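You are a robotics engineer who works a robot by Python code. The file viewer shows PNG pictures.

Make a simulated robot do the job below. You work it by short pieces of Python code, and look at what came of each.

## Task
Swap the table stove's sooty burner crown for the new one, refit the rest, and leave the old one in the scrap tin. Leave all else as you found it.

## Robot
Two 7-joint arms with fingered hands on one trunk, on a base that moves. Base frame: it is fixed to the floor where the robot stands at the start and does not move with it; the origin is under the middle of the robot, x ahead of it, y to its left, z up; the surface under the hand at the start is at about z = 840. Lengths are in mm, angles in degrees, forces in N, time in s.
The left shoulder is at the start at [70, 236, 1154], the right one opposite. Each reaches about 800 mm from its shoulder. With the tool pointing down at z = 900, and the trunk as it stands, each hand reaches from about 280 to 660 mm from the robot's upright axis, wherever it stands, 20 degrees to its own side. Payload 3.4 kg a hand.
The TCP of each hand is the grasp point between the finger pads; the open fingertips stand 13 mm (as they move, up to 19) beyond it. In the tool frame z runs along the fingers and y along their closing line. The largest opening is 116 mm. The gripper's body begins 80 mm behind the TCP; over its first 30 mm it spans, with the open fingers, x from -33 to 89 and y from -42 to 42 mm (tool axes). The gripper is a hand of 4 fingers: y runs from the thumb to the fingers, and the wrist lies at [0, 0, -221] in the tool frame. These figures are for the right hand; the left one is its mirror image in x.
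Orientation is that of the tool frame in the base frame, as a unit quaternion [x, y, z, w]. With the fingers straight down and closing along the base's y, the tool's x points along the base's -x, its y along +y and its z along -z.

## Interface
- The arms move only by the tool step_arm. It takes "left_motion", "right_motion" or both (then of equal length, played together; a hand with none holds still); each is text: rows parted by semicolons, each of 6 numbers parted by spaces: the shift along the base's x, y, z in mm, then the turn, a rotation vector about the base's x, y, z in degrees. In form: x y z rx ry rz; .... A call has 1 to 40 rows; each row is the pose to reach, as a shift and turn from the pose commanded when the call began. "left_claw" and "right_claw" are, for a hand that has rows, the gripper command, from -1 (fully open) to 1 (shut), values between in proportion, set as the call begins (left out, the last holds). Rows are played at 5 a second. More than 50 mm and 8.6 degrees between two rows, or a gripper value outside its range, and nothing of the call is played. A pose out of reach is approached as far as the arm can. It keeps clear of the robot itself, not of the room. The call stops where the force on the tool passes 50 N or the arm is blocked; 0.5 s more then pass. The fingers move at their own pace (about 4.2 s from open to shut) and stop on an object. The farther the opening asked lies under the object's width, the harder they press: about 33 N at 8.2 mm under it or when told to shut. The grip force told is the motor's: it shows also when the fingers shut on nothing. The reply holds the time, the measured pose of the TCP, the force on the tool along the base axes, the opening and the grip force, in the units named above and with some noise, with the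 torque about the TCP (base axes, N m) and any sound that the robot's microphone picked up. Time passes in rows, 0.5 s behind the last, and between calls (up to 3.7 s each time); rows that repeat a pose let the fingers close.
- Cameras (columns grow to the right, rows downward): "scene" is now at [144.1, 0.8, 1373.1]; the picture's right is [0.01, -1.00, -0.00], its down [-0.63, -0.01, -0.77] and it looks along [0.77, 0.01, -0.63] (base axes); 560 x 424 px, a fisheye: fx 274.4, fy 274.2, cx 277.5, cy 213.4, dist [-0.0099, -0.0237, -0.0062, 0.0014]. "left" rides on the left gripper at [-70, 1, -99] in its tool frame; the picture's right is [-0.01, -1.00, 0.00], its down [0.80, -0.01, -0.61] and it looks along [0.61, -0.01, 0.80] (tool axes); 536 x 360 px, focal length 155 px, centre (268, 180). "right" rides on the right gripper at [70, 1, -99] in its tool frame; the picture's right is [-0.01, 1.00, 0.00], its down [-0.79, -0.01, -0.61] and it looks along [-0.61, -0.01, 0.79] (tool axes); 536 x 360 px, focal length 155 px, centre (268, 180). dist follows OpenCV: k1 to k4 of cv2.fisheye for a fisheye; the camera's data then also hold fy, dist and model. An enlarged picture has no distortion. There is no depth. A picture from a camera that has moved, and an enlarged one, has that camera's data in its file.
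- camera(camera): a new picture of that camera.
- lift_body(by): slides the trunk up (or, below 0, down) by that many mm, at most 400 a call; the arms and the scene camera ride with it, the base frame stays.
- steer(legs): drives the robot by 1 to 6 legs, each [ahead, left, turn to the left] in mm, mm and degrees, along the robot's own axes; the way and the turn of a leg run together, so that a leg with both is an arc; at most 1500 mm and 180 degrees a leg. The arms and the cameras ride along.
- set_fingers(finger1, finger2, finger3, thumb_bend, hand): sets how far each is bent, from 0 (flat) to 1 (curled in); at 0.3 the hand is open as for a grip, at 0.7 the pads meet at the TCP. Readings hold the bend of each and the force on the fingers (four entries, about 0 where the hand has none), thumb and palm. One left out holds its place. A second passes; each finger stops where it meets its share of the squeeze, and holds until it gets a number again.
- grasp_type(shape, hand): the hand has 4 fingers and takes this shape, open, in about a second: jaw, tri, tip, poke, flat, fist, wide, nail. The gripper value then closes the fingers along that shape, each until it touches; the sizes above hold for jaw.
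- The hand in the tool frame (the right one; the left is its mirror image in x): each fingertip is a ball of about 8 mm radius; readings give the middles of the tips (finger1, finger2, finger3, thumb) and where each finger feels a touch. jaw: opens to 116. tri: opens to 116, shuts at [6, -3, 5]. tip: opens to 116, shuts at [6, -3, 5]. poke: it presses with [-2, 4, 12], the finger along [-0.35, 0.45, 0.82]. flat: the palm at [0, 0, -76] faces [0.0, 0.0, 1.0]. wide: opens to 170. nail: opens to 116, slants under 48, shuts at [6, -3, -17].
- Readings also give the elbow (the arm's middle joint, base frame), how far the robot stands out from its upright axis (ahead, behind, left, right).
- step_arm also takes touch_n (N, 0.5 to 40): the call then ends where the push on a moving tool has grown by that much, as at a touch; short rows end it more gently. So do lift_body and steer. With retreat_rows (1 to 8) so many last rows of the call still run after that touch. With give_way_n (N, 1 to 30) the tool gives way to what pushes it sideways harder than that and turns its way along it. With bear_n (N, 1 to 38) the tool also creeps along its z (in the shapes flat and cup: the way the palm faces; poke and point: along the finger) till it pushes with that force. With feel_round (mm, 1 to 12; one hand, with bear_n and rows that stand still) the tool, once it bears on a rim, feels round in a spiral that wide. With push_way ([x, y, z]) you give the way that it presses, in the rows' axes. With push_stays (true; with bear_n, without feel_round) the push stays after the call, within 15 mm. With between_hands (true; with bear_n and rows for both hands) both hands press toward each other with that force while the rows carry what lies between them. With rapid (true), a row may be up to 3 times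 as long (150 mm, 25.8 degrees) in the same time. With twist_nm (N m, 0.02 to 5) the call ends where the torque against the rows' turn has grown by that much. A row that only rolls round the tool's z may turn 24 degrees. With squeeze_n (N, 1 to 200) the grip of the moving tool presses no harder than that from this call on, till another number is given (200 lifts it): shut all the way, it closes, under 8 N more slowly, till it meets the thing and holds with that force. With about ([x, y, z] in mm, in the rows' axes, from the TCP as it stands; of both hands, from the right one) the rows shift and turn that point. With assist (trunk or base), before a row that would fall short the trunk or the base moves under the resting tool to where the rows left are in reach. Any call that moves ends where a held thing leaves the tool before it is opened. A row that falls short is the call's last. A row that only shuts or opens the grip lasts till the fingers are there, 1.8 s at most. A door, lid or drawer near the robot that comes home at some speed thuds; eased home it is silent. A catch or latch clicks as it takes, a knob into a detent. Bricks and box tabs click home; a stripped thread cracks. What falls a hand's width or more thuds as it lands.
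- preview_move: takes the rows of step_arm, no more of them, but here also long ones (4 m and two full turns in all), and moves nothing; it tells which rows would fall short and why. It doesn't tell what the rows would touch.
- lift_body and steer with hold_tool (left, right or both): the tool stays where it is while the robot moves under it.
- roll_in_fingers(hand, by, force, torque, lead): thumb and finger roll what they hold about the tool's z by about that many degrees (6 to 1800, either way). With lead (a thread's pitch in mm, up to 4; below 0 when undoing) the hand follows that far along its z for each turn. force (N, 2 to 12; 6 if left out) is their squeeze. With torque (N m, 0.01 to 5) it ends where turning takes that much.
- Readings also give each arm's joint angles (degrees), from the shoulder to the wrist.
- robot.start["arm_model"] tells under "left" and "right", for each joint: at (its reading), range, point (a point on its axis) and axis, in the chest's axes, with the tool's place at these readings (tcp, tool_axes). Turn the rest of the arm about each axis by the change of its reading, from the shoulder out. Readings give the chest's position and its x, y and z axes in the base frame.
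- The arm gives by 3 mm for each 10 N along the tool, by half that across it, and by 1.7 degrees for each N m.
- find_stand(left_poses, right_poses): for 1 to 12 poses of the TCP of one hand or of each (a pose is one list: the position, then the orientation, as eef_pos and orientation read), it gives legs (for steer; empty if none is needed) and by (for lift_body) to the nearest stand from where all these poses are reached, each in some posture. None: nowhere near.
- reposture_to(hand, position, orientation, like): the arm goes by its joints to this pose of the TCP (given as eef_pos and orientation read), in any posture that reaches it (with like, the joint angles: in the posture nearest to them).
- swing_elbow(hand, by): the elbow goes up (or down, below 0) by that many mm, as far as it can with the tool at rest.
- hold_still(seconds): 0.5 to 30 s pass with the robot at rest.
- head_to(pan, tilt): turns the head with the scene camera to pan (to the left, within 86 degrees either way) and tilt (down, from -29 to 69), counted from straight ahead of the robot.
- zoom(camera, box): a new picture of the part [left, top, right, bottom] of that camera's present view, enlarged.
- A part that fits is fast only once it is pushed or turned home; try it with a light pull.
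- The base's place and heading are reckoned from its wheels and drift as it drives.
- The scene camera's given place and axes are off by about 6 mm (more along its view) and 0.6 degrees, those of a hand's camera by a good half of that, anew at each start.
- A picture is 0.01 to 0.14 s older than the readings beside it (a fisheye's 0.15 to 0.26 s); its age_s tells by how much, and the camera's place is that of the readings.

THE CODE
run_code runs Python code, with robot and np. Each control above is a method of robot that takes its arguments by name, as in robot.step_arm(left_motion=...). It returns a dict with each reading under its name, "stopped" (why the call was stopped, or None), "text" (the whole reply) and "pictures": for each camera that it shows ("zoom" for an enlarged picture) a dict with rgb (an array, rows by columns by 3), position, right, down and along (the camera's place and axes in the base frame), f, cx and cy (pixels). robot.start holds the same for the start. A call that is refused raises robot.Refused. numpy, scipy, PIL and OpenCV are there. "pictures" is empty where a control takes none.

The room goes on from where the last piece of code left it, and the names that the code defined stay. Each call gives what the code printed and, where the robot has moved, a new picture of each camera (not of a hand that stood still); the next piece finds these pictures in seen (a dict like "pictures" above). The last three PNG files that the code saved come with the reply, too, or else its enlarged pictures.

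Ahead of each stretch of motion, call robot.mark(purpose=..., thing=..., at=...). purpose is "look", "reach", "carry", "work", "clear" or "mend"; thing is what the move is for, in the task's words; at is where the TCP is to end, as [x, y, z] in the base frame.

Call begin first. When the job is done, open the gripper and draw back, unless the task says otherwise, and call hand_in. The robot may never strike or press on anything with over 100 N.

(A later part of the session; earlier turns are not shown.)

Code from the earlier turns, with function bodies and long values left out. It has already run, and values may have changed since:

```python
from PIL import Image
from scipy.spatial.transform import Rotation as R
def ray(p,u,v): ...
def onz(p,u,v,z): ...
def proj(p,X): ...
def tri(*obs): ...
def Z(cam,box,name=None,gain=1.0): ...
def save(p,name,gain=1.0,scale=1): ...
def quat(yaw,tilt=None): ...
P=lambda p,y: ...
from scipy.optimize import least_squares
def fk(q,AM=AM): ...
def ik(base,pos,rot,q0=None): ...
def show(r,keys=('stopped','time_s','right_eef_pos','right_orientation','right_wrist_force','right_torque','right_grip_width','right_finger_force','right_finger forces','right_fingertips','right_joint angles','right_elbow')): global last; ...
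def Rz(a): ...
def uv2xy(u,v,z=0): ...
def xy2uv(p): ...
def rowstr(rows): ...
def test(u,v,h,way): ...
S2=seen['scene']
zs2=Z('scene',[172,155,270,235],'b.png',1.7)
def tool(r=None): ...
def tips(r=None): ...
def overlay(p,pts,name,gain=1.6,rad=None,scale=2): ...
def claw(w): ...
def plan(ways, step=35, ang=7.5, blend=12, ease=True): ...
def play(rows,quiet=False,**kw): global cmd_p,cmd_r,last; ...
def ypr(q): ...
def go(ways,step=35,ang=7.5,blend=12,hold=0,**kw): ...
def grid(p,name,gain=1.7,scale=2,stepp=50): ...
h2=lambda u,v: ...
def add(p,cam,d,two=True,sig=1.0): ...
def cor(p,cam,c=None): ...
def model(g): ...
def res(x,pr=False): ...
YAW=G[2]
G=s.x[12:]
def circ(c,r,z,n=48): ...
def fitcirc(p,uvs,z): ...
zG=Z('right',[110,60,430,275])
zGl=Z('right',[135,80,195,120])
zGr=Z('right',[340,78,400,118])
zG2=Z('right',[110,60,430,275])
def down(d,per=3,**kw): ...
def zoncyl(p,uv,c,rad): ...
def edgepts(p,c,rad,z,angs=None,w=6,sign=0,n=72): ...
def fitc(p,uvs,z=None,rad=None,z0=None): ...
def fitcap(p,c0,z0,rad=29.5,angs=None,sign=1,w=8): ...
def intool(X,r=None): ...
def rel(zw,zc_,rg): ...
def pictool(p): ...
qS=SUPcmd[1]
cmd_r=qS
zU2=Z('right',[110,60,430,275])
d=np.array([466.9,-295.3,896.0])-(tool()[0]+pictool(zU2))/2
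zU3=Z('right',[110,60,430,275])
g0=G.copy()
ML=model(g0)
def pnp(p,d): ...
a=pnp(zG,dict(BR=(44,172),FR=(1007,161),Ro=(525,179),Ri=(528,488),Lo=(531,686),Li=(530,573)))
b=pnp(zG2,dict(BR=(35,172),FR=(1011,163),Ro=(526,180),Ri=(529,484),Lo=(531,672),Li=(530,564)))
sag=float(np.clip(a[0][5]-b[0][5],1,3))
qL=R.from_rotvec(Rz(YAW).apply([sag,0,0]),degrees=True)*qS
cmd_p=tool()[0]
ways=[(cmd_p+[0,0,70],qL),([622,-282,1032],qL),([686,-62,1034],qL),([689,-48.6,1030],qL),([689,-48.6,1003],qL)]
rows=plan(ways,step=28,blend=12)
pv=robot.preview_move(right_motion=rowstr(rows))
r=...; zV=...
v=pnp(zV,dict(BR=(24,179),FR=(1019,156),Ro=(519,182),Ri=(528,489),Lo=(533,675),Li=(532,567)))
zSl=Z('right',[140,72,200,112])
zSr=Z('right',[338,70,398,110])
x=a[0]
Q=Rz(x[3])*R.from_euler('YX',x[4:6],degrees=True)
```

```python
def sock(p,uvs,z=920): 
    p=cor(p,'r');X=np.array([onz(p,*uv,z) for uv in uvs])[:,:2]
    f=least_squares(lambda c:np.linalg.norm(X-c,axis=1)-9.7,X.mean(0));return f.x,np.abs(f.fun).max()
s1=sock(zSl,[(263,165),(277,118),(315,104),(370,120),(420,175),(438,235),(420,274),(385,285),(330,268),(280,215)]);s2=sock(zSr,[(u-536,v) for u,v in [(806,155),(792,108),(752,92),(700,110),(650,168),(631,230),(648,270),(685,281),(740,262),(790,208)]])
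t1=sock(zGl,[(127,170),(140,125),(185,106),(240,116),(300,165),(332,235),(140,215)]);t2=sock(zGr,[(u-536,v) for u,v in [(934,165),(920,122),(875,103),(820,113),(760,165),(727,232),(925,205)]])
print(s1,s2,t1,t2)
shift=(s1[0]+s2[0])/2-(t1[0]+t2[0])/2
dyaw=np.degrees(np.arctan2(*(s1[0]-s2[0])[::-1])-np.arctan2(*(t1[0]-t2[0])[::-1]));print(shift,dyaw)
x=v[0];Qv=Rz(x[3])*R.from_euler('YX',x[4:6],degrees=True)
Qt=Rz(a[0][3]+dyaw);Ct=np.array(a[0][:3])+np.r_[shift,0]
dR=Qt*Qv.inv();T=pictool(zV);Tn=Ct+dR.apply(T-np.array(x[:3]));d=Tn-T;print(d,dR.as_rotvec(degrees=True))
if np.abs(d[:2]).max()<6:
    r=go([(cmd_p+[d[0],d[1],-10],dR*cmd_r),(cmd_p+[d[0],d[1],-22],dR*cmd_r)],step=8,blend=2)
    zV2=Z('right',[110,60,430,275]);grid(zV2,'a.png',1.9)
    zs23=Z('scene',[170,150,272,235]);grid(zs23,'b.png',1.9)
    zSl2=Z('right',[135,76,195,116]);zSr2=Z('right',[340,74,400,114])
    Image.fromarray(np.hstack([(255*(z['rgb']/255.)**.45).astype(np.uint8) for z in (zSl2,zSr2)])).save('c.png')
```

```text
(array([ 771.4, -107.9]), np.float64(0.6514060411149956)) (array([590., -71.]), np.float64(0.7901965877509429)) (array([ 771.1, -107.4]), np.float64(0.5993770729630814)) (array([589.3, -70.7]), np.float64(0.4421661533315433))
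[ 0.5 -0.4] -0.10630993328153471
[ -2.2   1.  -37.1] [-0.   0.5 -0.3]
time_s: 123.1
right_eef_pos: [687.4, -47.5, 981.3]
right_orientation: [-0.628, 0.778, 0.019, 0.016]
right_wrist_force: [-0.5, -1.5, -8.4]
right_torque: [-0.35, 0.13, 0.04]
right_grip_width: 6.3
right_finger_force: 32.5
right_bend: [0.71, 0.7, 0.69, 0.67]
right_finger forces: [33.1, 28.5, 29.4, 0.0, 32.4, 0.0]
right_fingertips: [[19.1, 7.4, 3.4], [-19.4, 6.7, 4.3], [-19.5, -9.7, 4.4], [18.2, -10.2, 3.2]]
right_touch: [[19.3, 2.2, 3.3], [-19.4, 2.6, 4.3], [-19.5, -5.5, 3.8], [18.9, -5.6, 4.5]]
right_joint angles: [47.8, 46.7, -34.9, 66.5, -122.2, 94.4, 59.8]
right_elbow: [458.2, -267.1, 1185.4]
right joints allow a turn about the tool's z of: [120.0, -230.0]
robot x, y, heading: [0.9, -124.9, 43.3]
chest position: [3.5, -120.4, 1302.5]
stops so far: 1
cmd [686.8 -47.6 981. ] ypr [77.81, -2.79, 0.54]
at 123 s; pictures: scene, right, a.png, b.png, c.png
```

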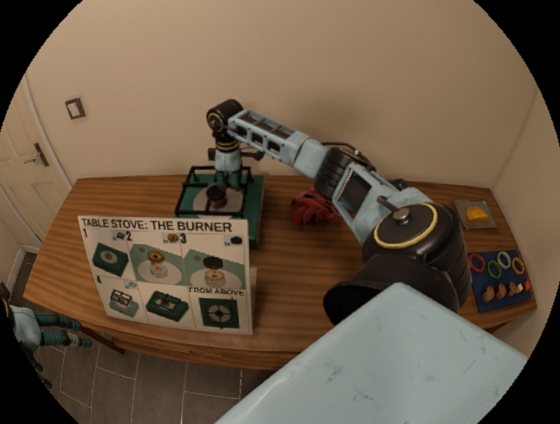

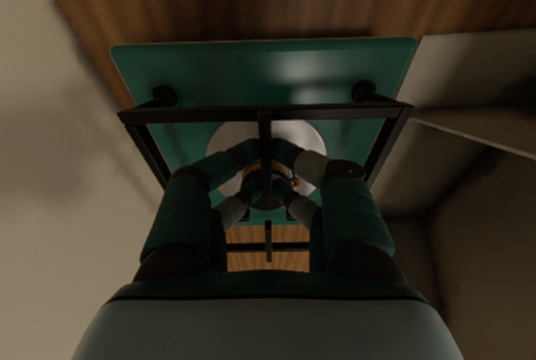

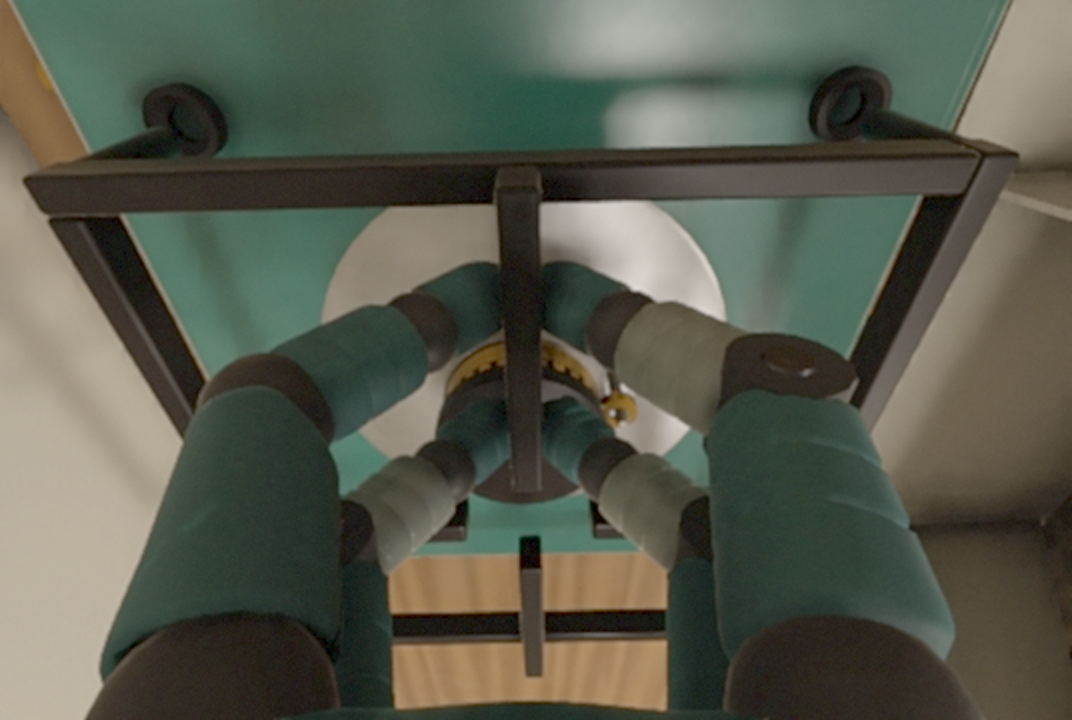

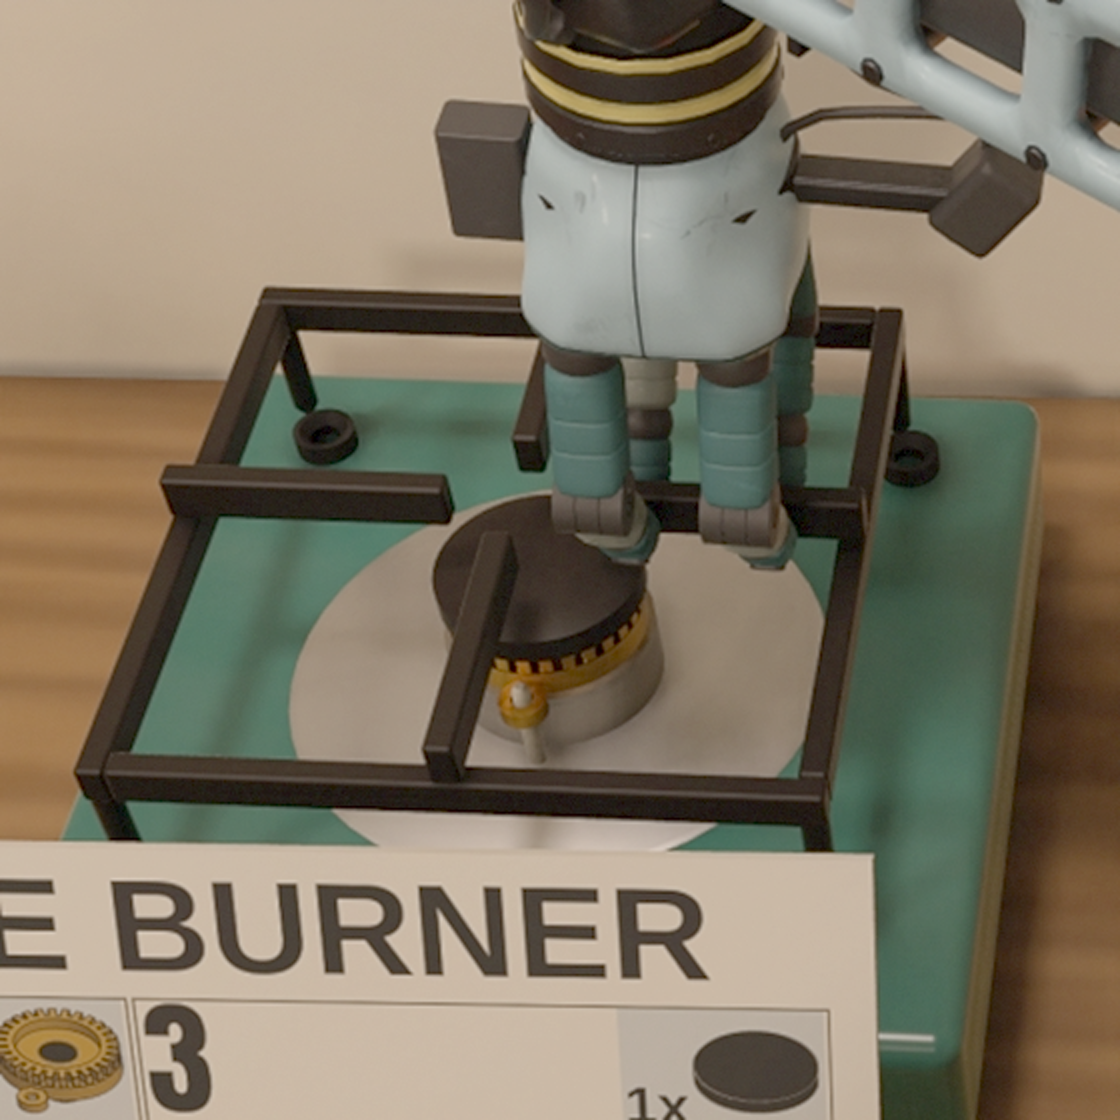

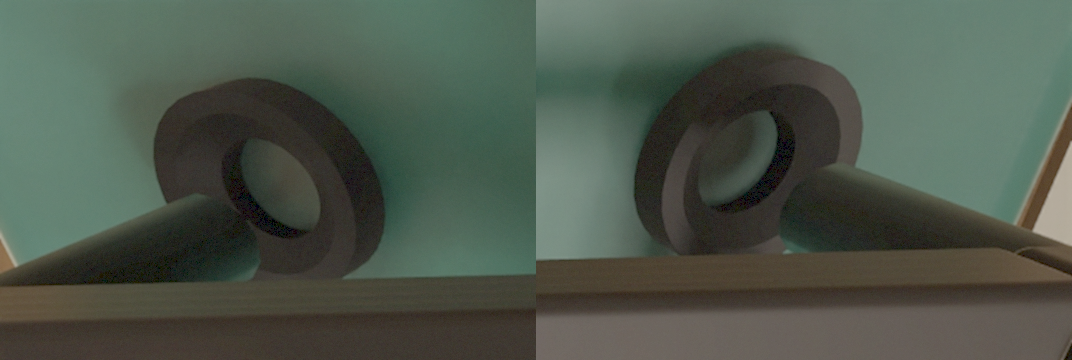

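```python
v2=pnp(zV2,dict(BR=(24,179),FR=(1019,156),Ro=(519,182),Ri=(528,489),Lo=(533,675),Li=(532,567)));print(v2,pictool(zV2))
s1=sock(zSl2,[(153,160),(168,108),(210,91),(270,105),(325,160),(353,235),(335,274),(165,208)]);s2=sock(zSr2,[(u-536,v) for u,v in [(862,125),(846,76),(805,60),(745,78),(690,138),(662,212),(680,252),(855,165)]])
print(s1,s2)
shift=(s1[0]+s2[0])/2-(t1[0]+t2[0])/2
dyaw=np.degrees(np.arctan2(*(s1[0]-s2[0])[::-1])-np.arctan2(*(t1[0]-t2[0])[::-1]));print(shift,dyaw)
x=v2[0];Qv=Rz(x[3])*R.from_euler('YX',x[4:6],degrees=True)
Qt=Rz(a[0][3]+dyaw);Ct=np.array(a[0][:3])+np.r_[shift,0]
dR=Qt*Qv.inv();T=pictool(zV2);Tn=Ct+dR.apply(T-np.array(x[:3]));d=Tn-T;print(d,dR.as_rotvec(degrees=True))
print('foot errors',[x[:3]+Qv.apply([i*91.5,j*91.5,0])-Ct-Qt.apply([i*91.5,j*91.5,0]) for j in (-1,1) for i in (1,-1)])
print('feet',[x[:3]+Qv.apply([i*91.5,-91.5,0]) for i in (1,-1)])
```

```text
([699.04, 3.78, 927.73, -11.58, -0.17, 0.16], 1.51) [687.3 -46.4 982.1]
(array([ 772.6, -106.2]), np.float64(0.5109515831305611)) (array([590.7, -69.2]), np.float64(0.5713946973307173))
[1.4 1.4] -0.09319175125593158
[  1.2  -1.4 -15.1] [-0.1  0.2  0.1]
foot errors [array([-1. ,  1.3, 15.3]), array([-1. ,  1.6, 14.8]), array([-0.8,  1.3, 15.8]), array([-0.7,  1.6, 15.3])]
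feet [array([ 770.3, -104.2,  927.7]), array([591. , -67.5, 927.2])]
at 123 s; pictures: none, as the robot has not moved
```

```python
rows=np.array([[0.8,-1.3,-z,0,0,0] for z in (2,4,6,8,10,12,14,16,18,20,21.5)])
r=play(rows,touch_n=9)
zV3=Z('right',[110,60,430,275]);grid(zV3,'a.png',1.9)
zs24=Z('scene',[170,150,272,235]);grid(zs24,'b.png',1.9)
zSl3=Z('right',[135,78,195,118]);zSr3=Z('right',[340,76,400,116])
Image.fromarray(np.hstack([(255*(z['rgb']/255.)**.45).astype(np.uint8) for z in (zSl3,zSr3)])).save('c.png')
```

```text
time_s: 125.9
right_eef_pos: [688.4, -48.8, 967.0]
right_orientation: [-0.628, 0.778, 0.017, 0.016]
right_wrist_force: [-1.5, 1.6, -3.8]
right_torque: [-0.48, 0.11, -0.03]
right_grip_width: 5.8
right_finger_force: 32.8
right_bend: [0.71, 0.7, 0.69, 0.67]
right_finger forces: [34.4, 28.2, 29.6, 0.0, 32.2, 0.0]
right_fingertips: [[19.5, 6.2, 3.9], [-19.4, 6.7, 4.3], [-19.5, -9.7, 4.4], [18.9, -9.0, 4.3]]
right_touch: [[18.4, 2.5, 2.9], [-19.4, 2.8, 4.0], [-17.9, -4.9, 3.9], [19.6, -5.9, 4.0]]
right_joint angles: [47.0, 46.2, -35.5, 64.6, -122.5, 92.2, 59.0]
right_elbow: [455.6, -266.3, 1182.2]
right joints allow a turn about the tool's z of: [120.0, -230.0]
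robot x, y, heading: [0.9, -124.9, 43.3]
chest position: [2.5, -119.6, 1304.4]
stops so far: 1
stopped in row 11 (right hand): the force on the tool changed by as much as was asked; the commanded pose now lies on the row's line, as far along as the tool got
cmd [688.4 -48.8 967. ] ypr [77.81, -2.65, 0.36]
at 126 s; pictures: scene, right, a.png, b.png, c.png
```

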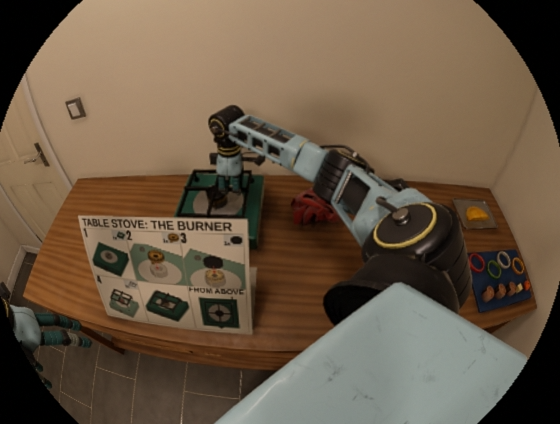

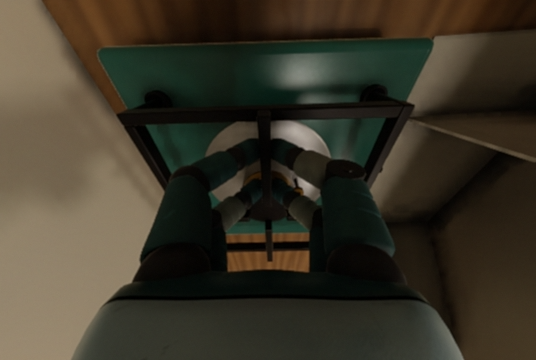

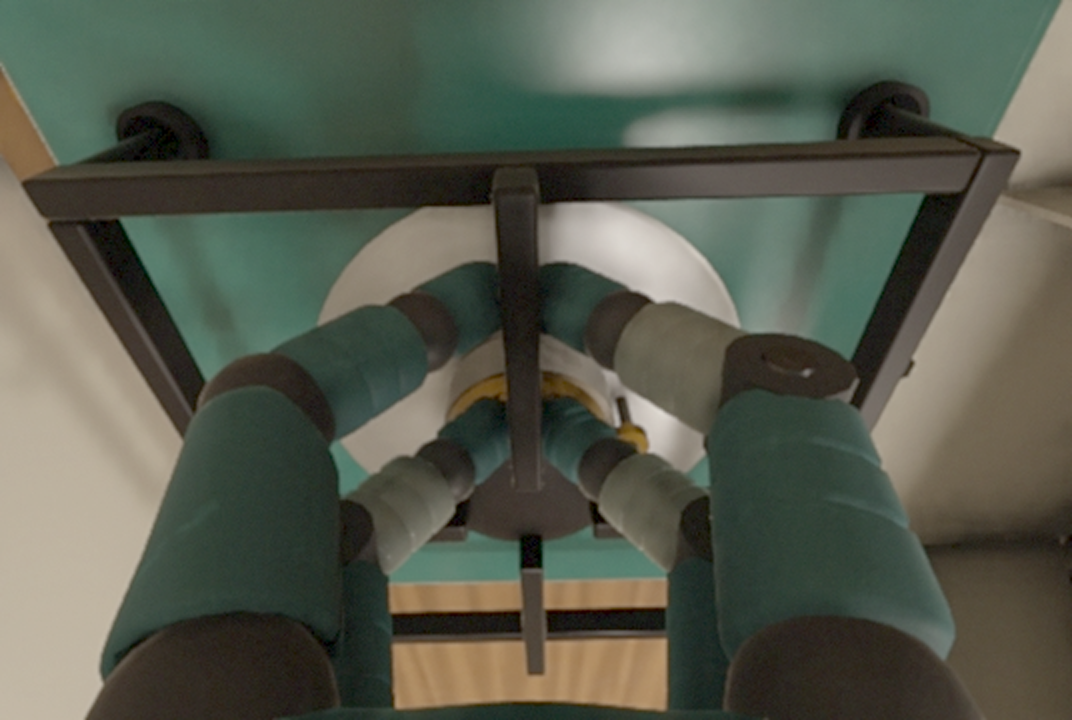

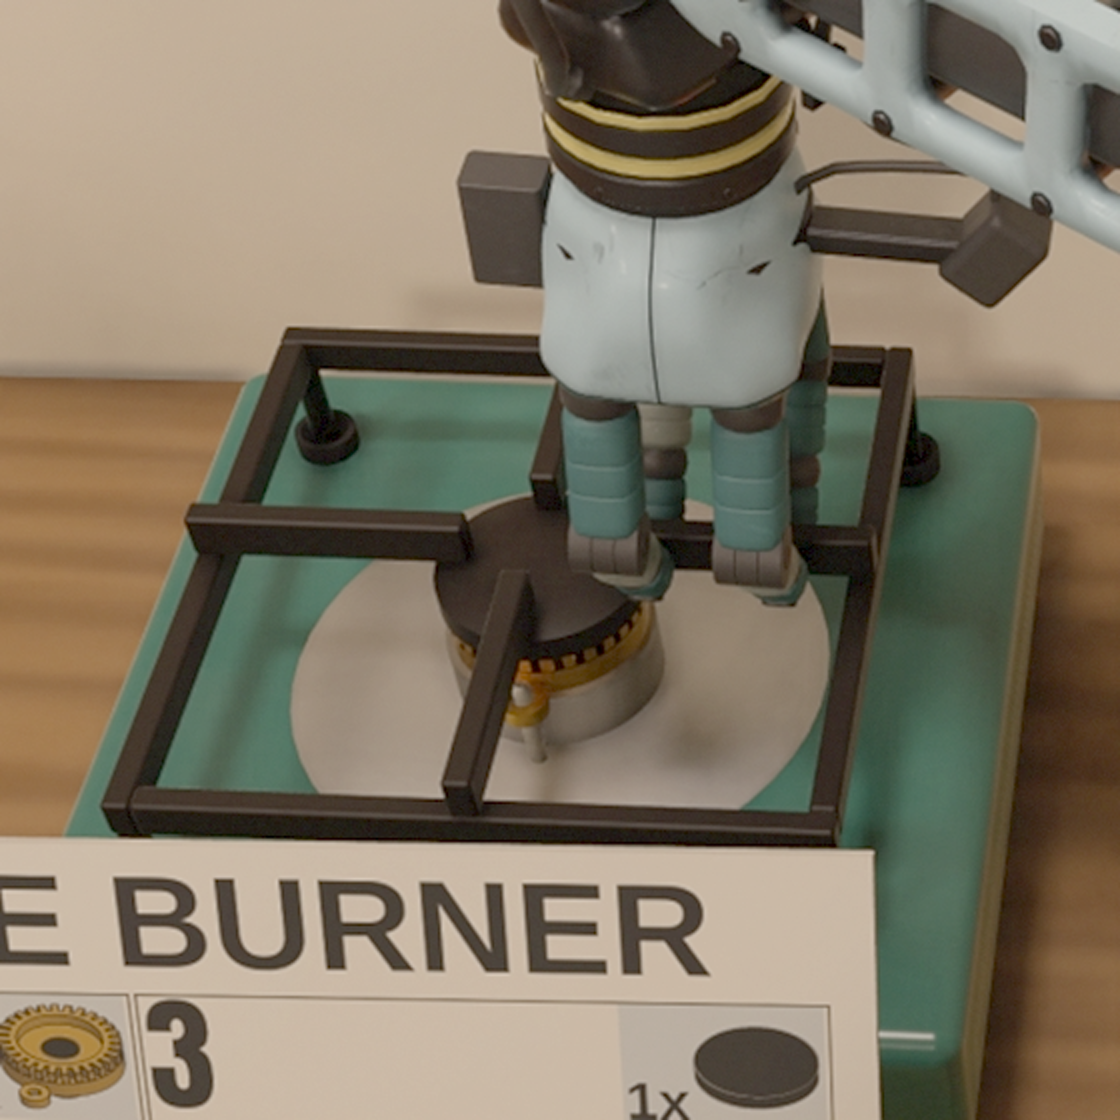

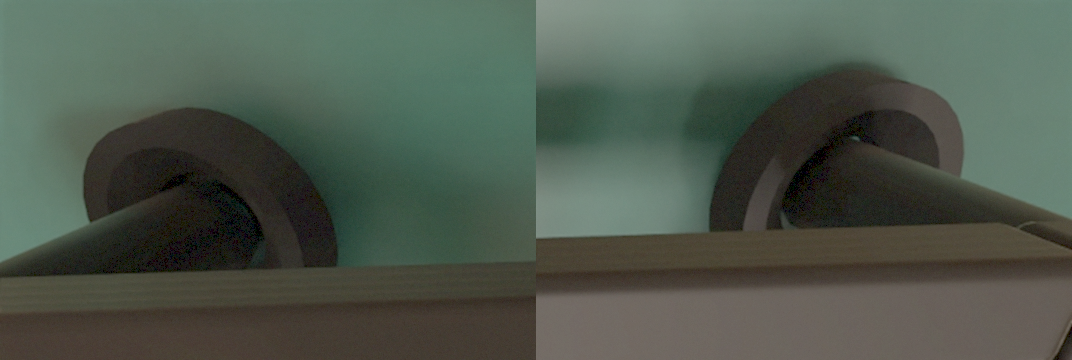

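```python
robot.mark(purpose='clear',thing='pan support',at=[600,-215,1100])
r=play(np.zeros((2,6)),right_claw=claw(34),quiet=True);print(r['right_eef_pos'],r['right_grip_width'],r['right_wrist_force'],r['right_finger forces'])
if r['right_grip_width']>26:
    cmd_p,cmd_r=tool()
    r=go([(cmd_p+[0,-2,60],cmd_r),([600,-215,1100],quat(66))],step=30,blend=14,right_claw=-1)
zF=Z('scene',[172,155,270,235]);
Image.fromarray(np.hstack([(255*(z['rgb']/255.)**.55).astype(np.uint8) for z in (zs2,zF)])).save('a.png')
zF2=Z('right',[180,135,356,260]);grid(zF2,'b.png',1.9)
```

```text
[688.0, -49.1, 966.8] 34.4 [-0.1, 1.0, -0.3] [0.0, 0.1, 0.0, 0.0, 0.1, 0.0]
time_s: 131.9
right_eef_pos: [601.8, -214.4, 1100.6]
right_orientation: [-0.541, 0.841, 0.002, -0.001]
right_wrist_force: [0.1, 0.9, -0.4]
right_torque: [-0.02, -0.03, 0.0]
right_grip_width: 114.9
right_finger_force: 0.0
right_bend: [0.3, 0.3, 0.3, 0.31]
right_finger forces: [0.1, 0.0, 0.1, 0.1, 0.1, 0.1]
right_fingertips: [[19.0, 66.1, 5.5], [-18.7, 65.5, 5.9], [-19.1, -66.3, 5.3], [18.8, -66.1, 4.5]]
right_joint angles: [18.8, 108.5, -27.7, 107.5, -75.1, 77.3, 76.5]
right_elbow: [393.9, -433.8, 1382.5]
right joints allow a turn about the tool's z of: [120.0, -250.0]
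robot x, y, heading: [0.9, -124.9, 43.3]
chest position: [1.3, -122.9, 1304.2]
stops so far: 1
cmd [ 600. -215. 1100.] ypr [65.5, -0.03, 0.25]
at 132 s; pictures: scene, right, a.png, b.png
```

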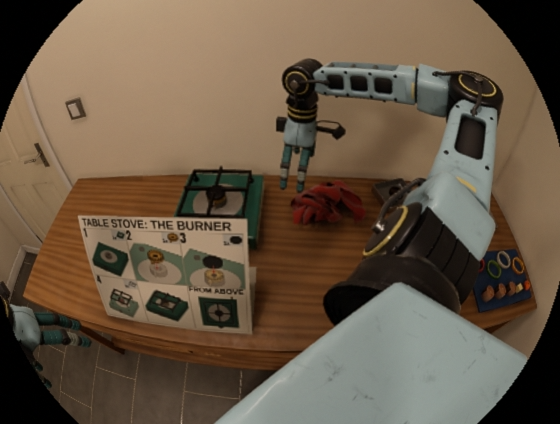

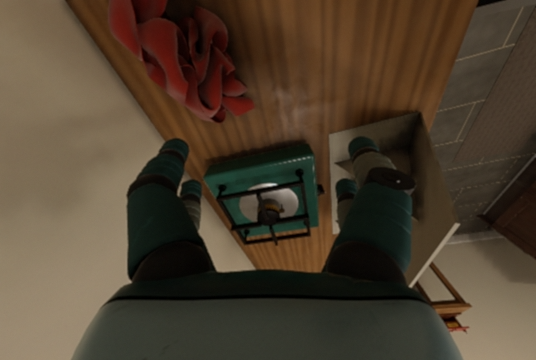

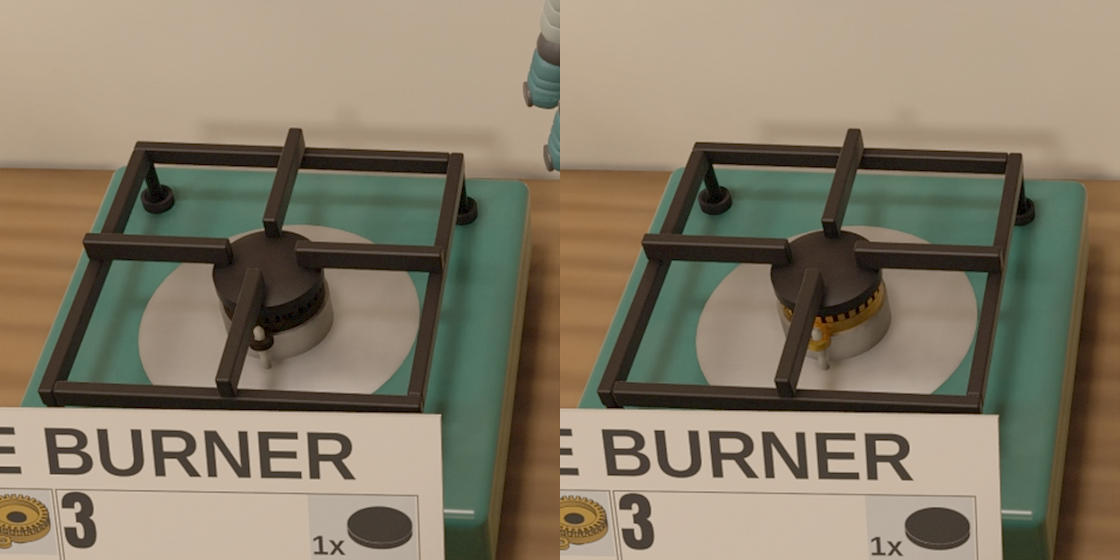

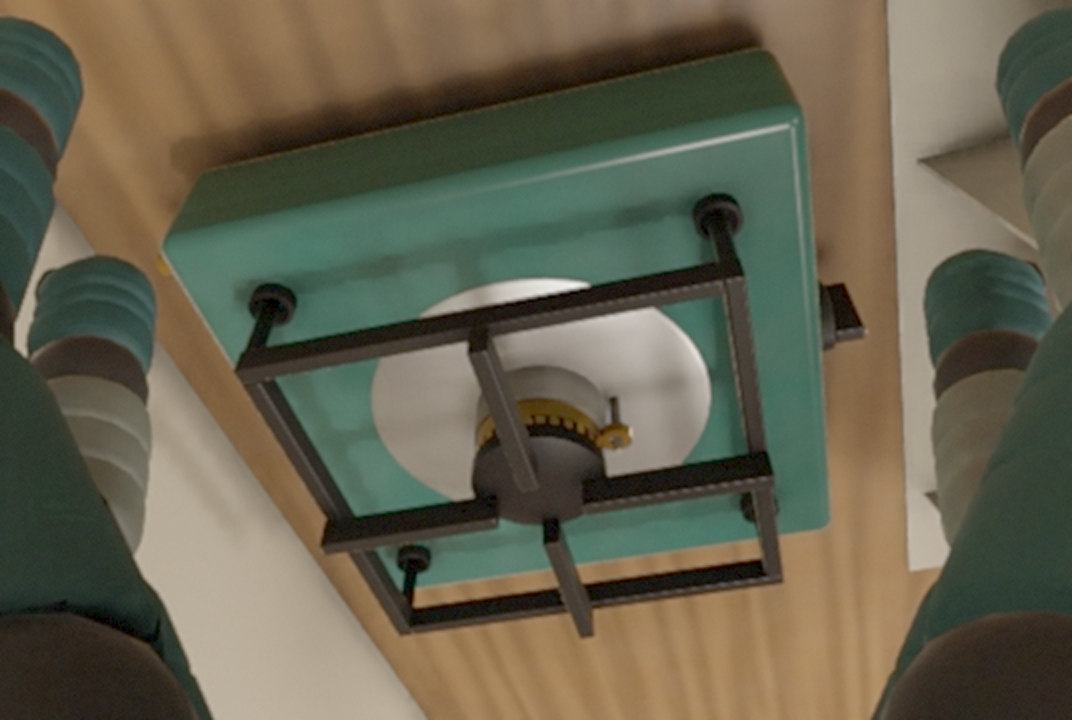

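```python
zT9=Z('scene',[365,170,425,220],'a.png',2.0)
Image.fromarray(np.hstack([S2['rgb'],seen['scene']['rgb']])).save('b.png')
zL9=Z('left',[400,170,500,260],'c.png',1.8)
```

```text
at 132 s; pictures: a.png, b.png, c.png
```

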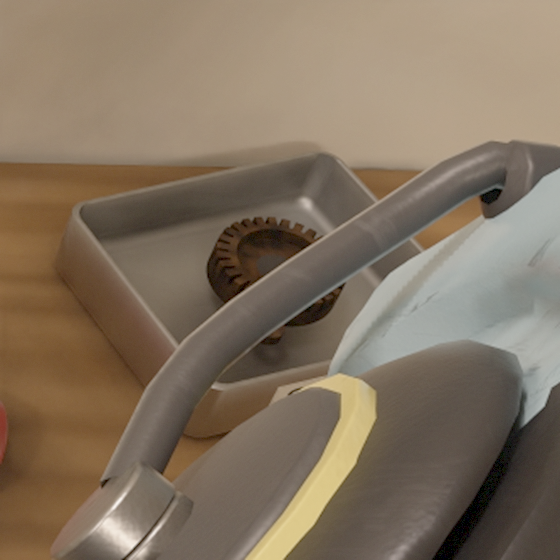

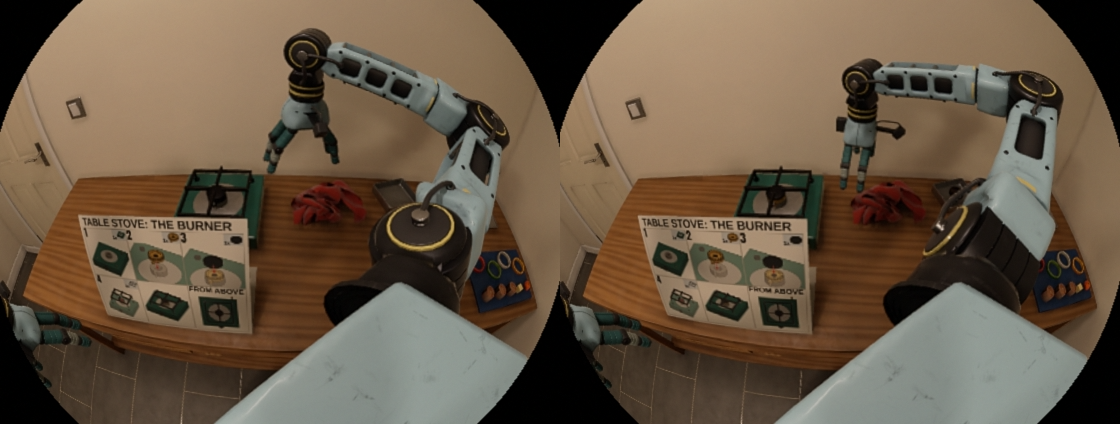

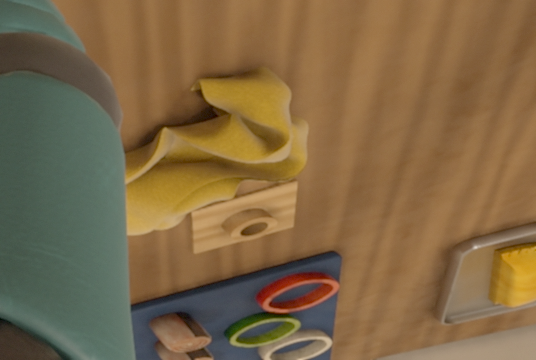

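Request:
hand_in()

```text
Handed in.
```

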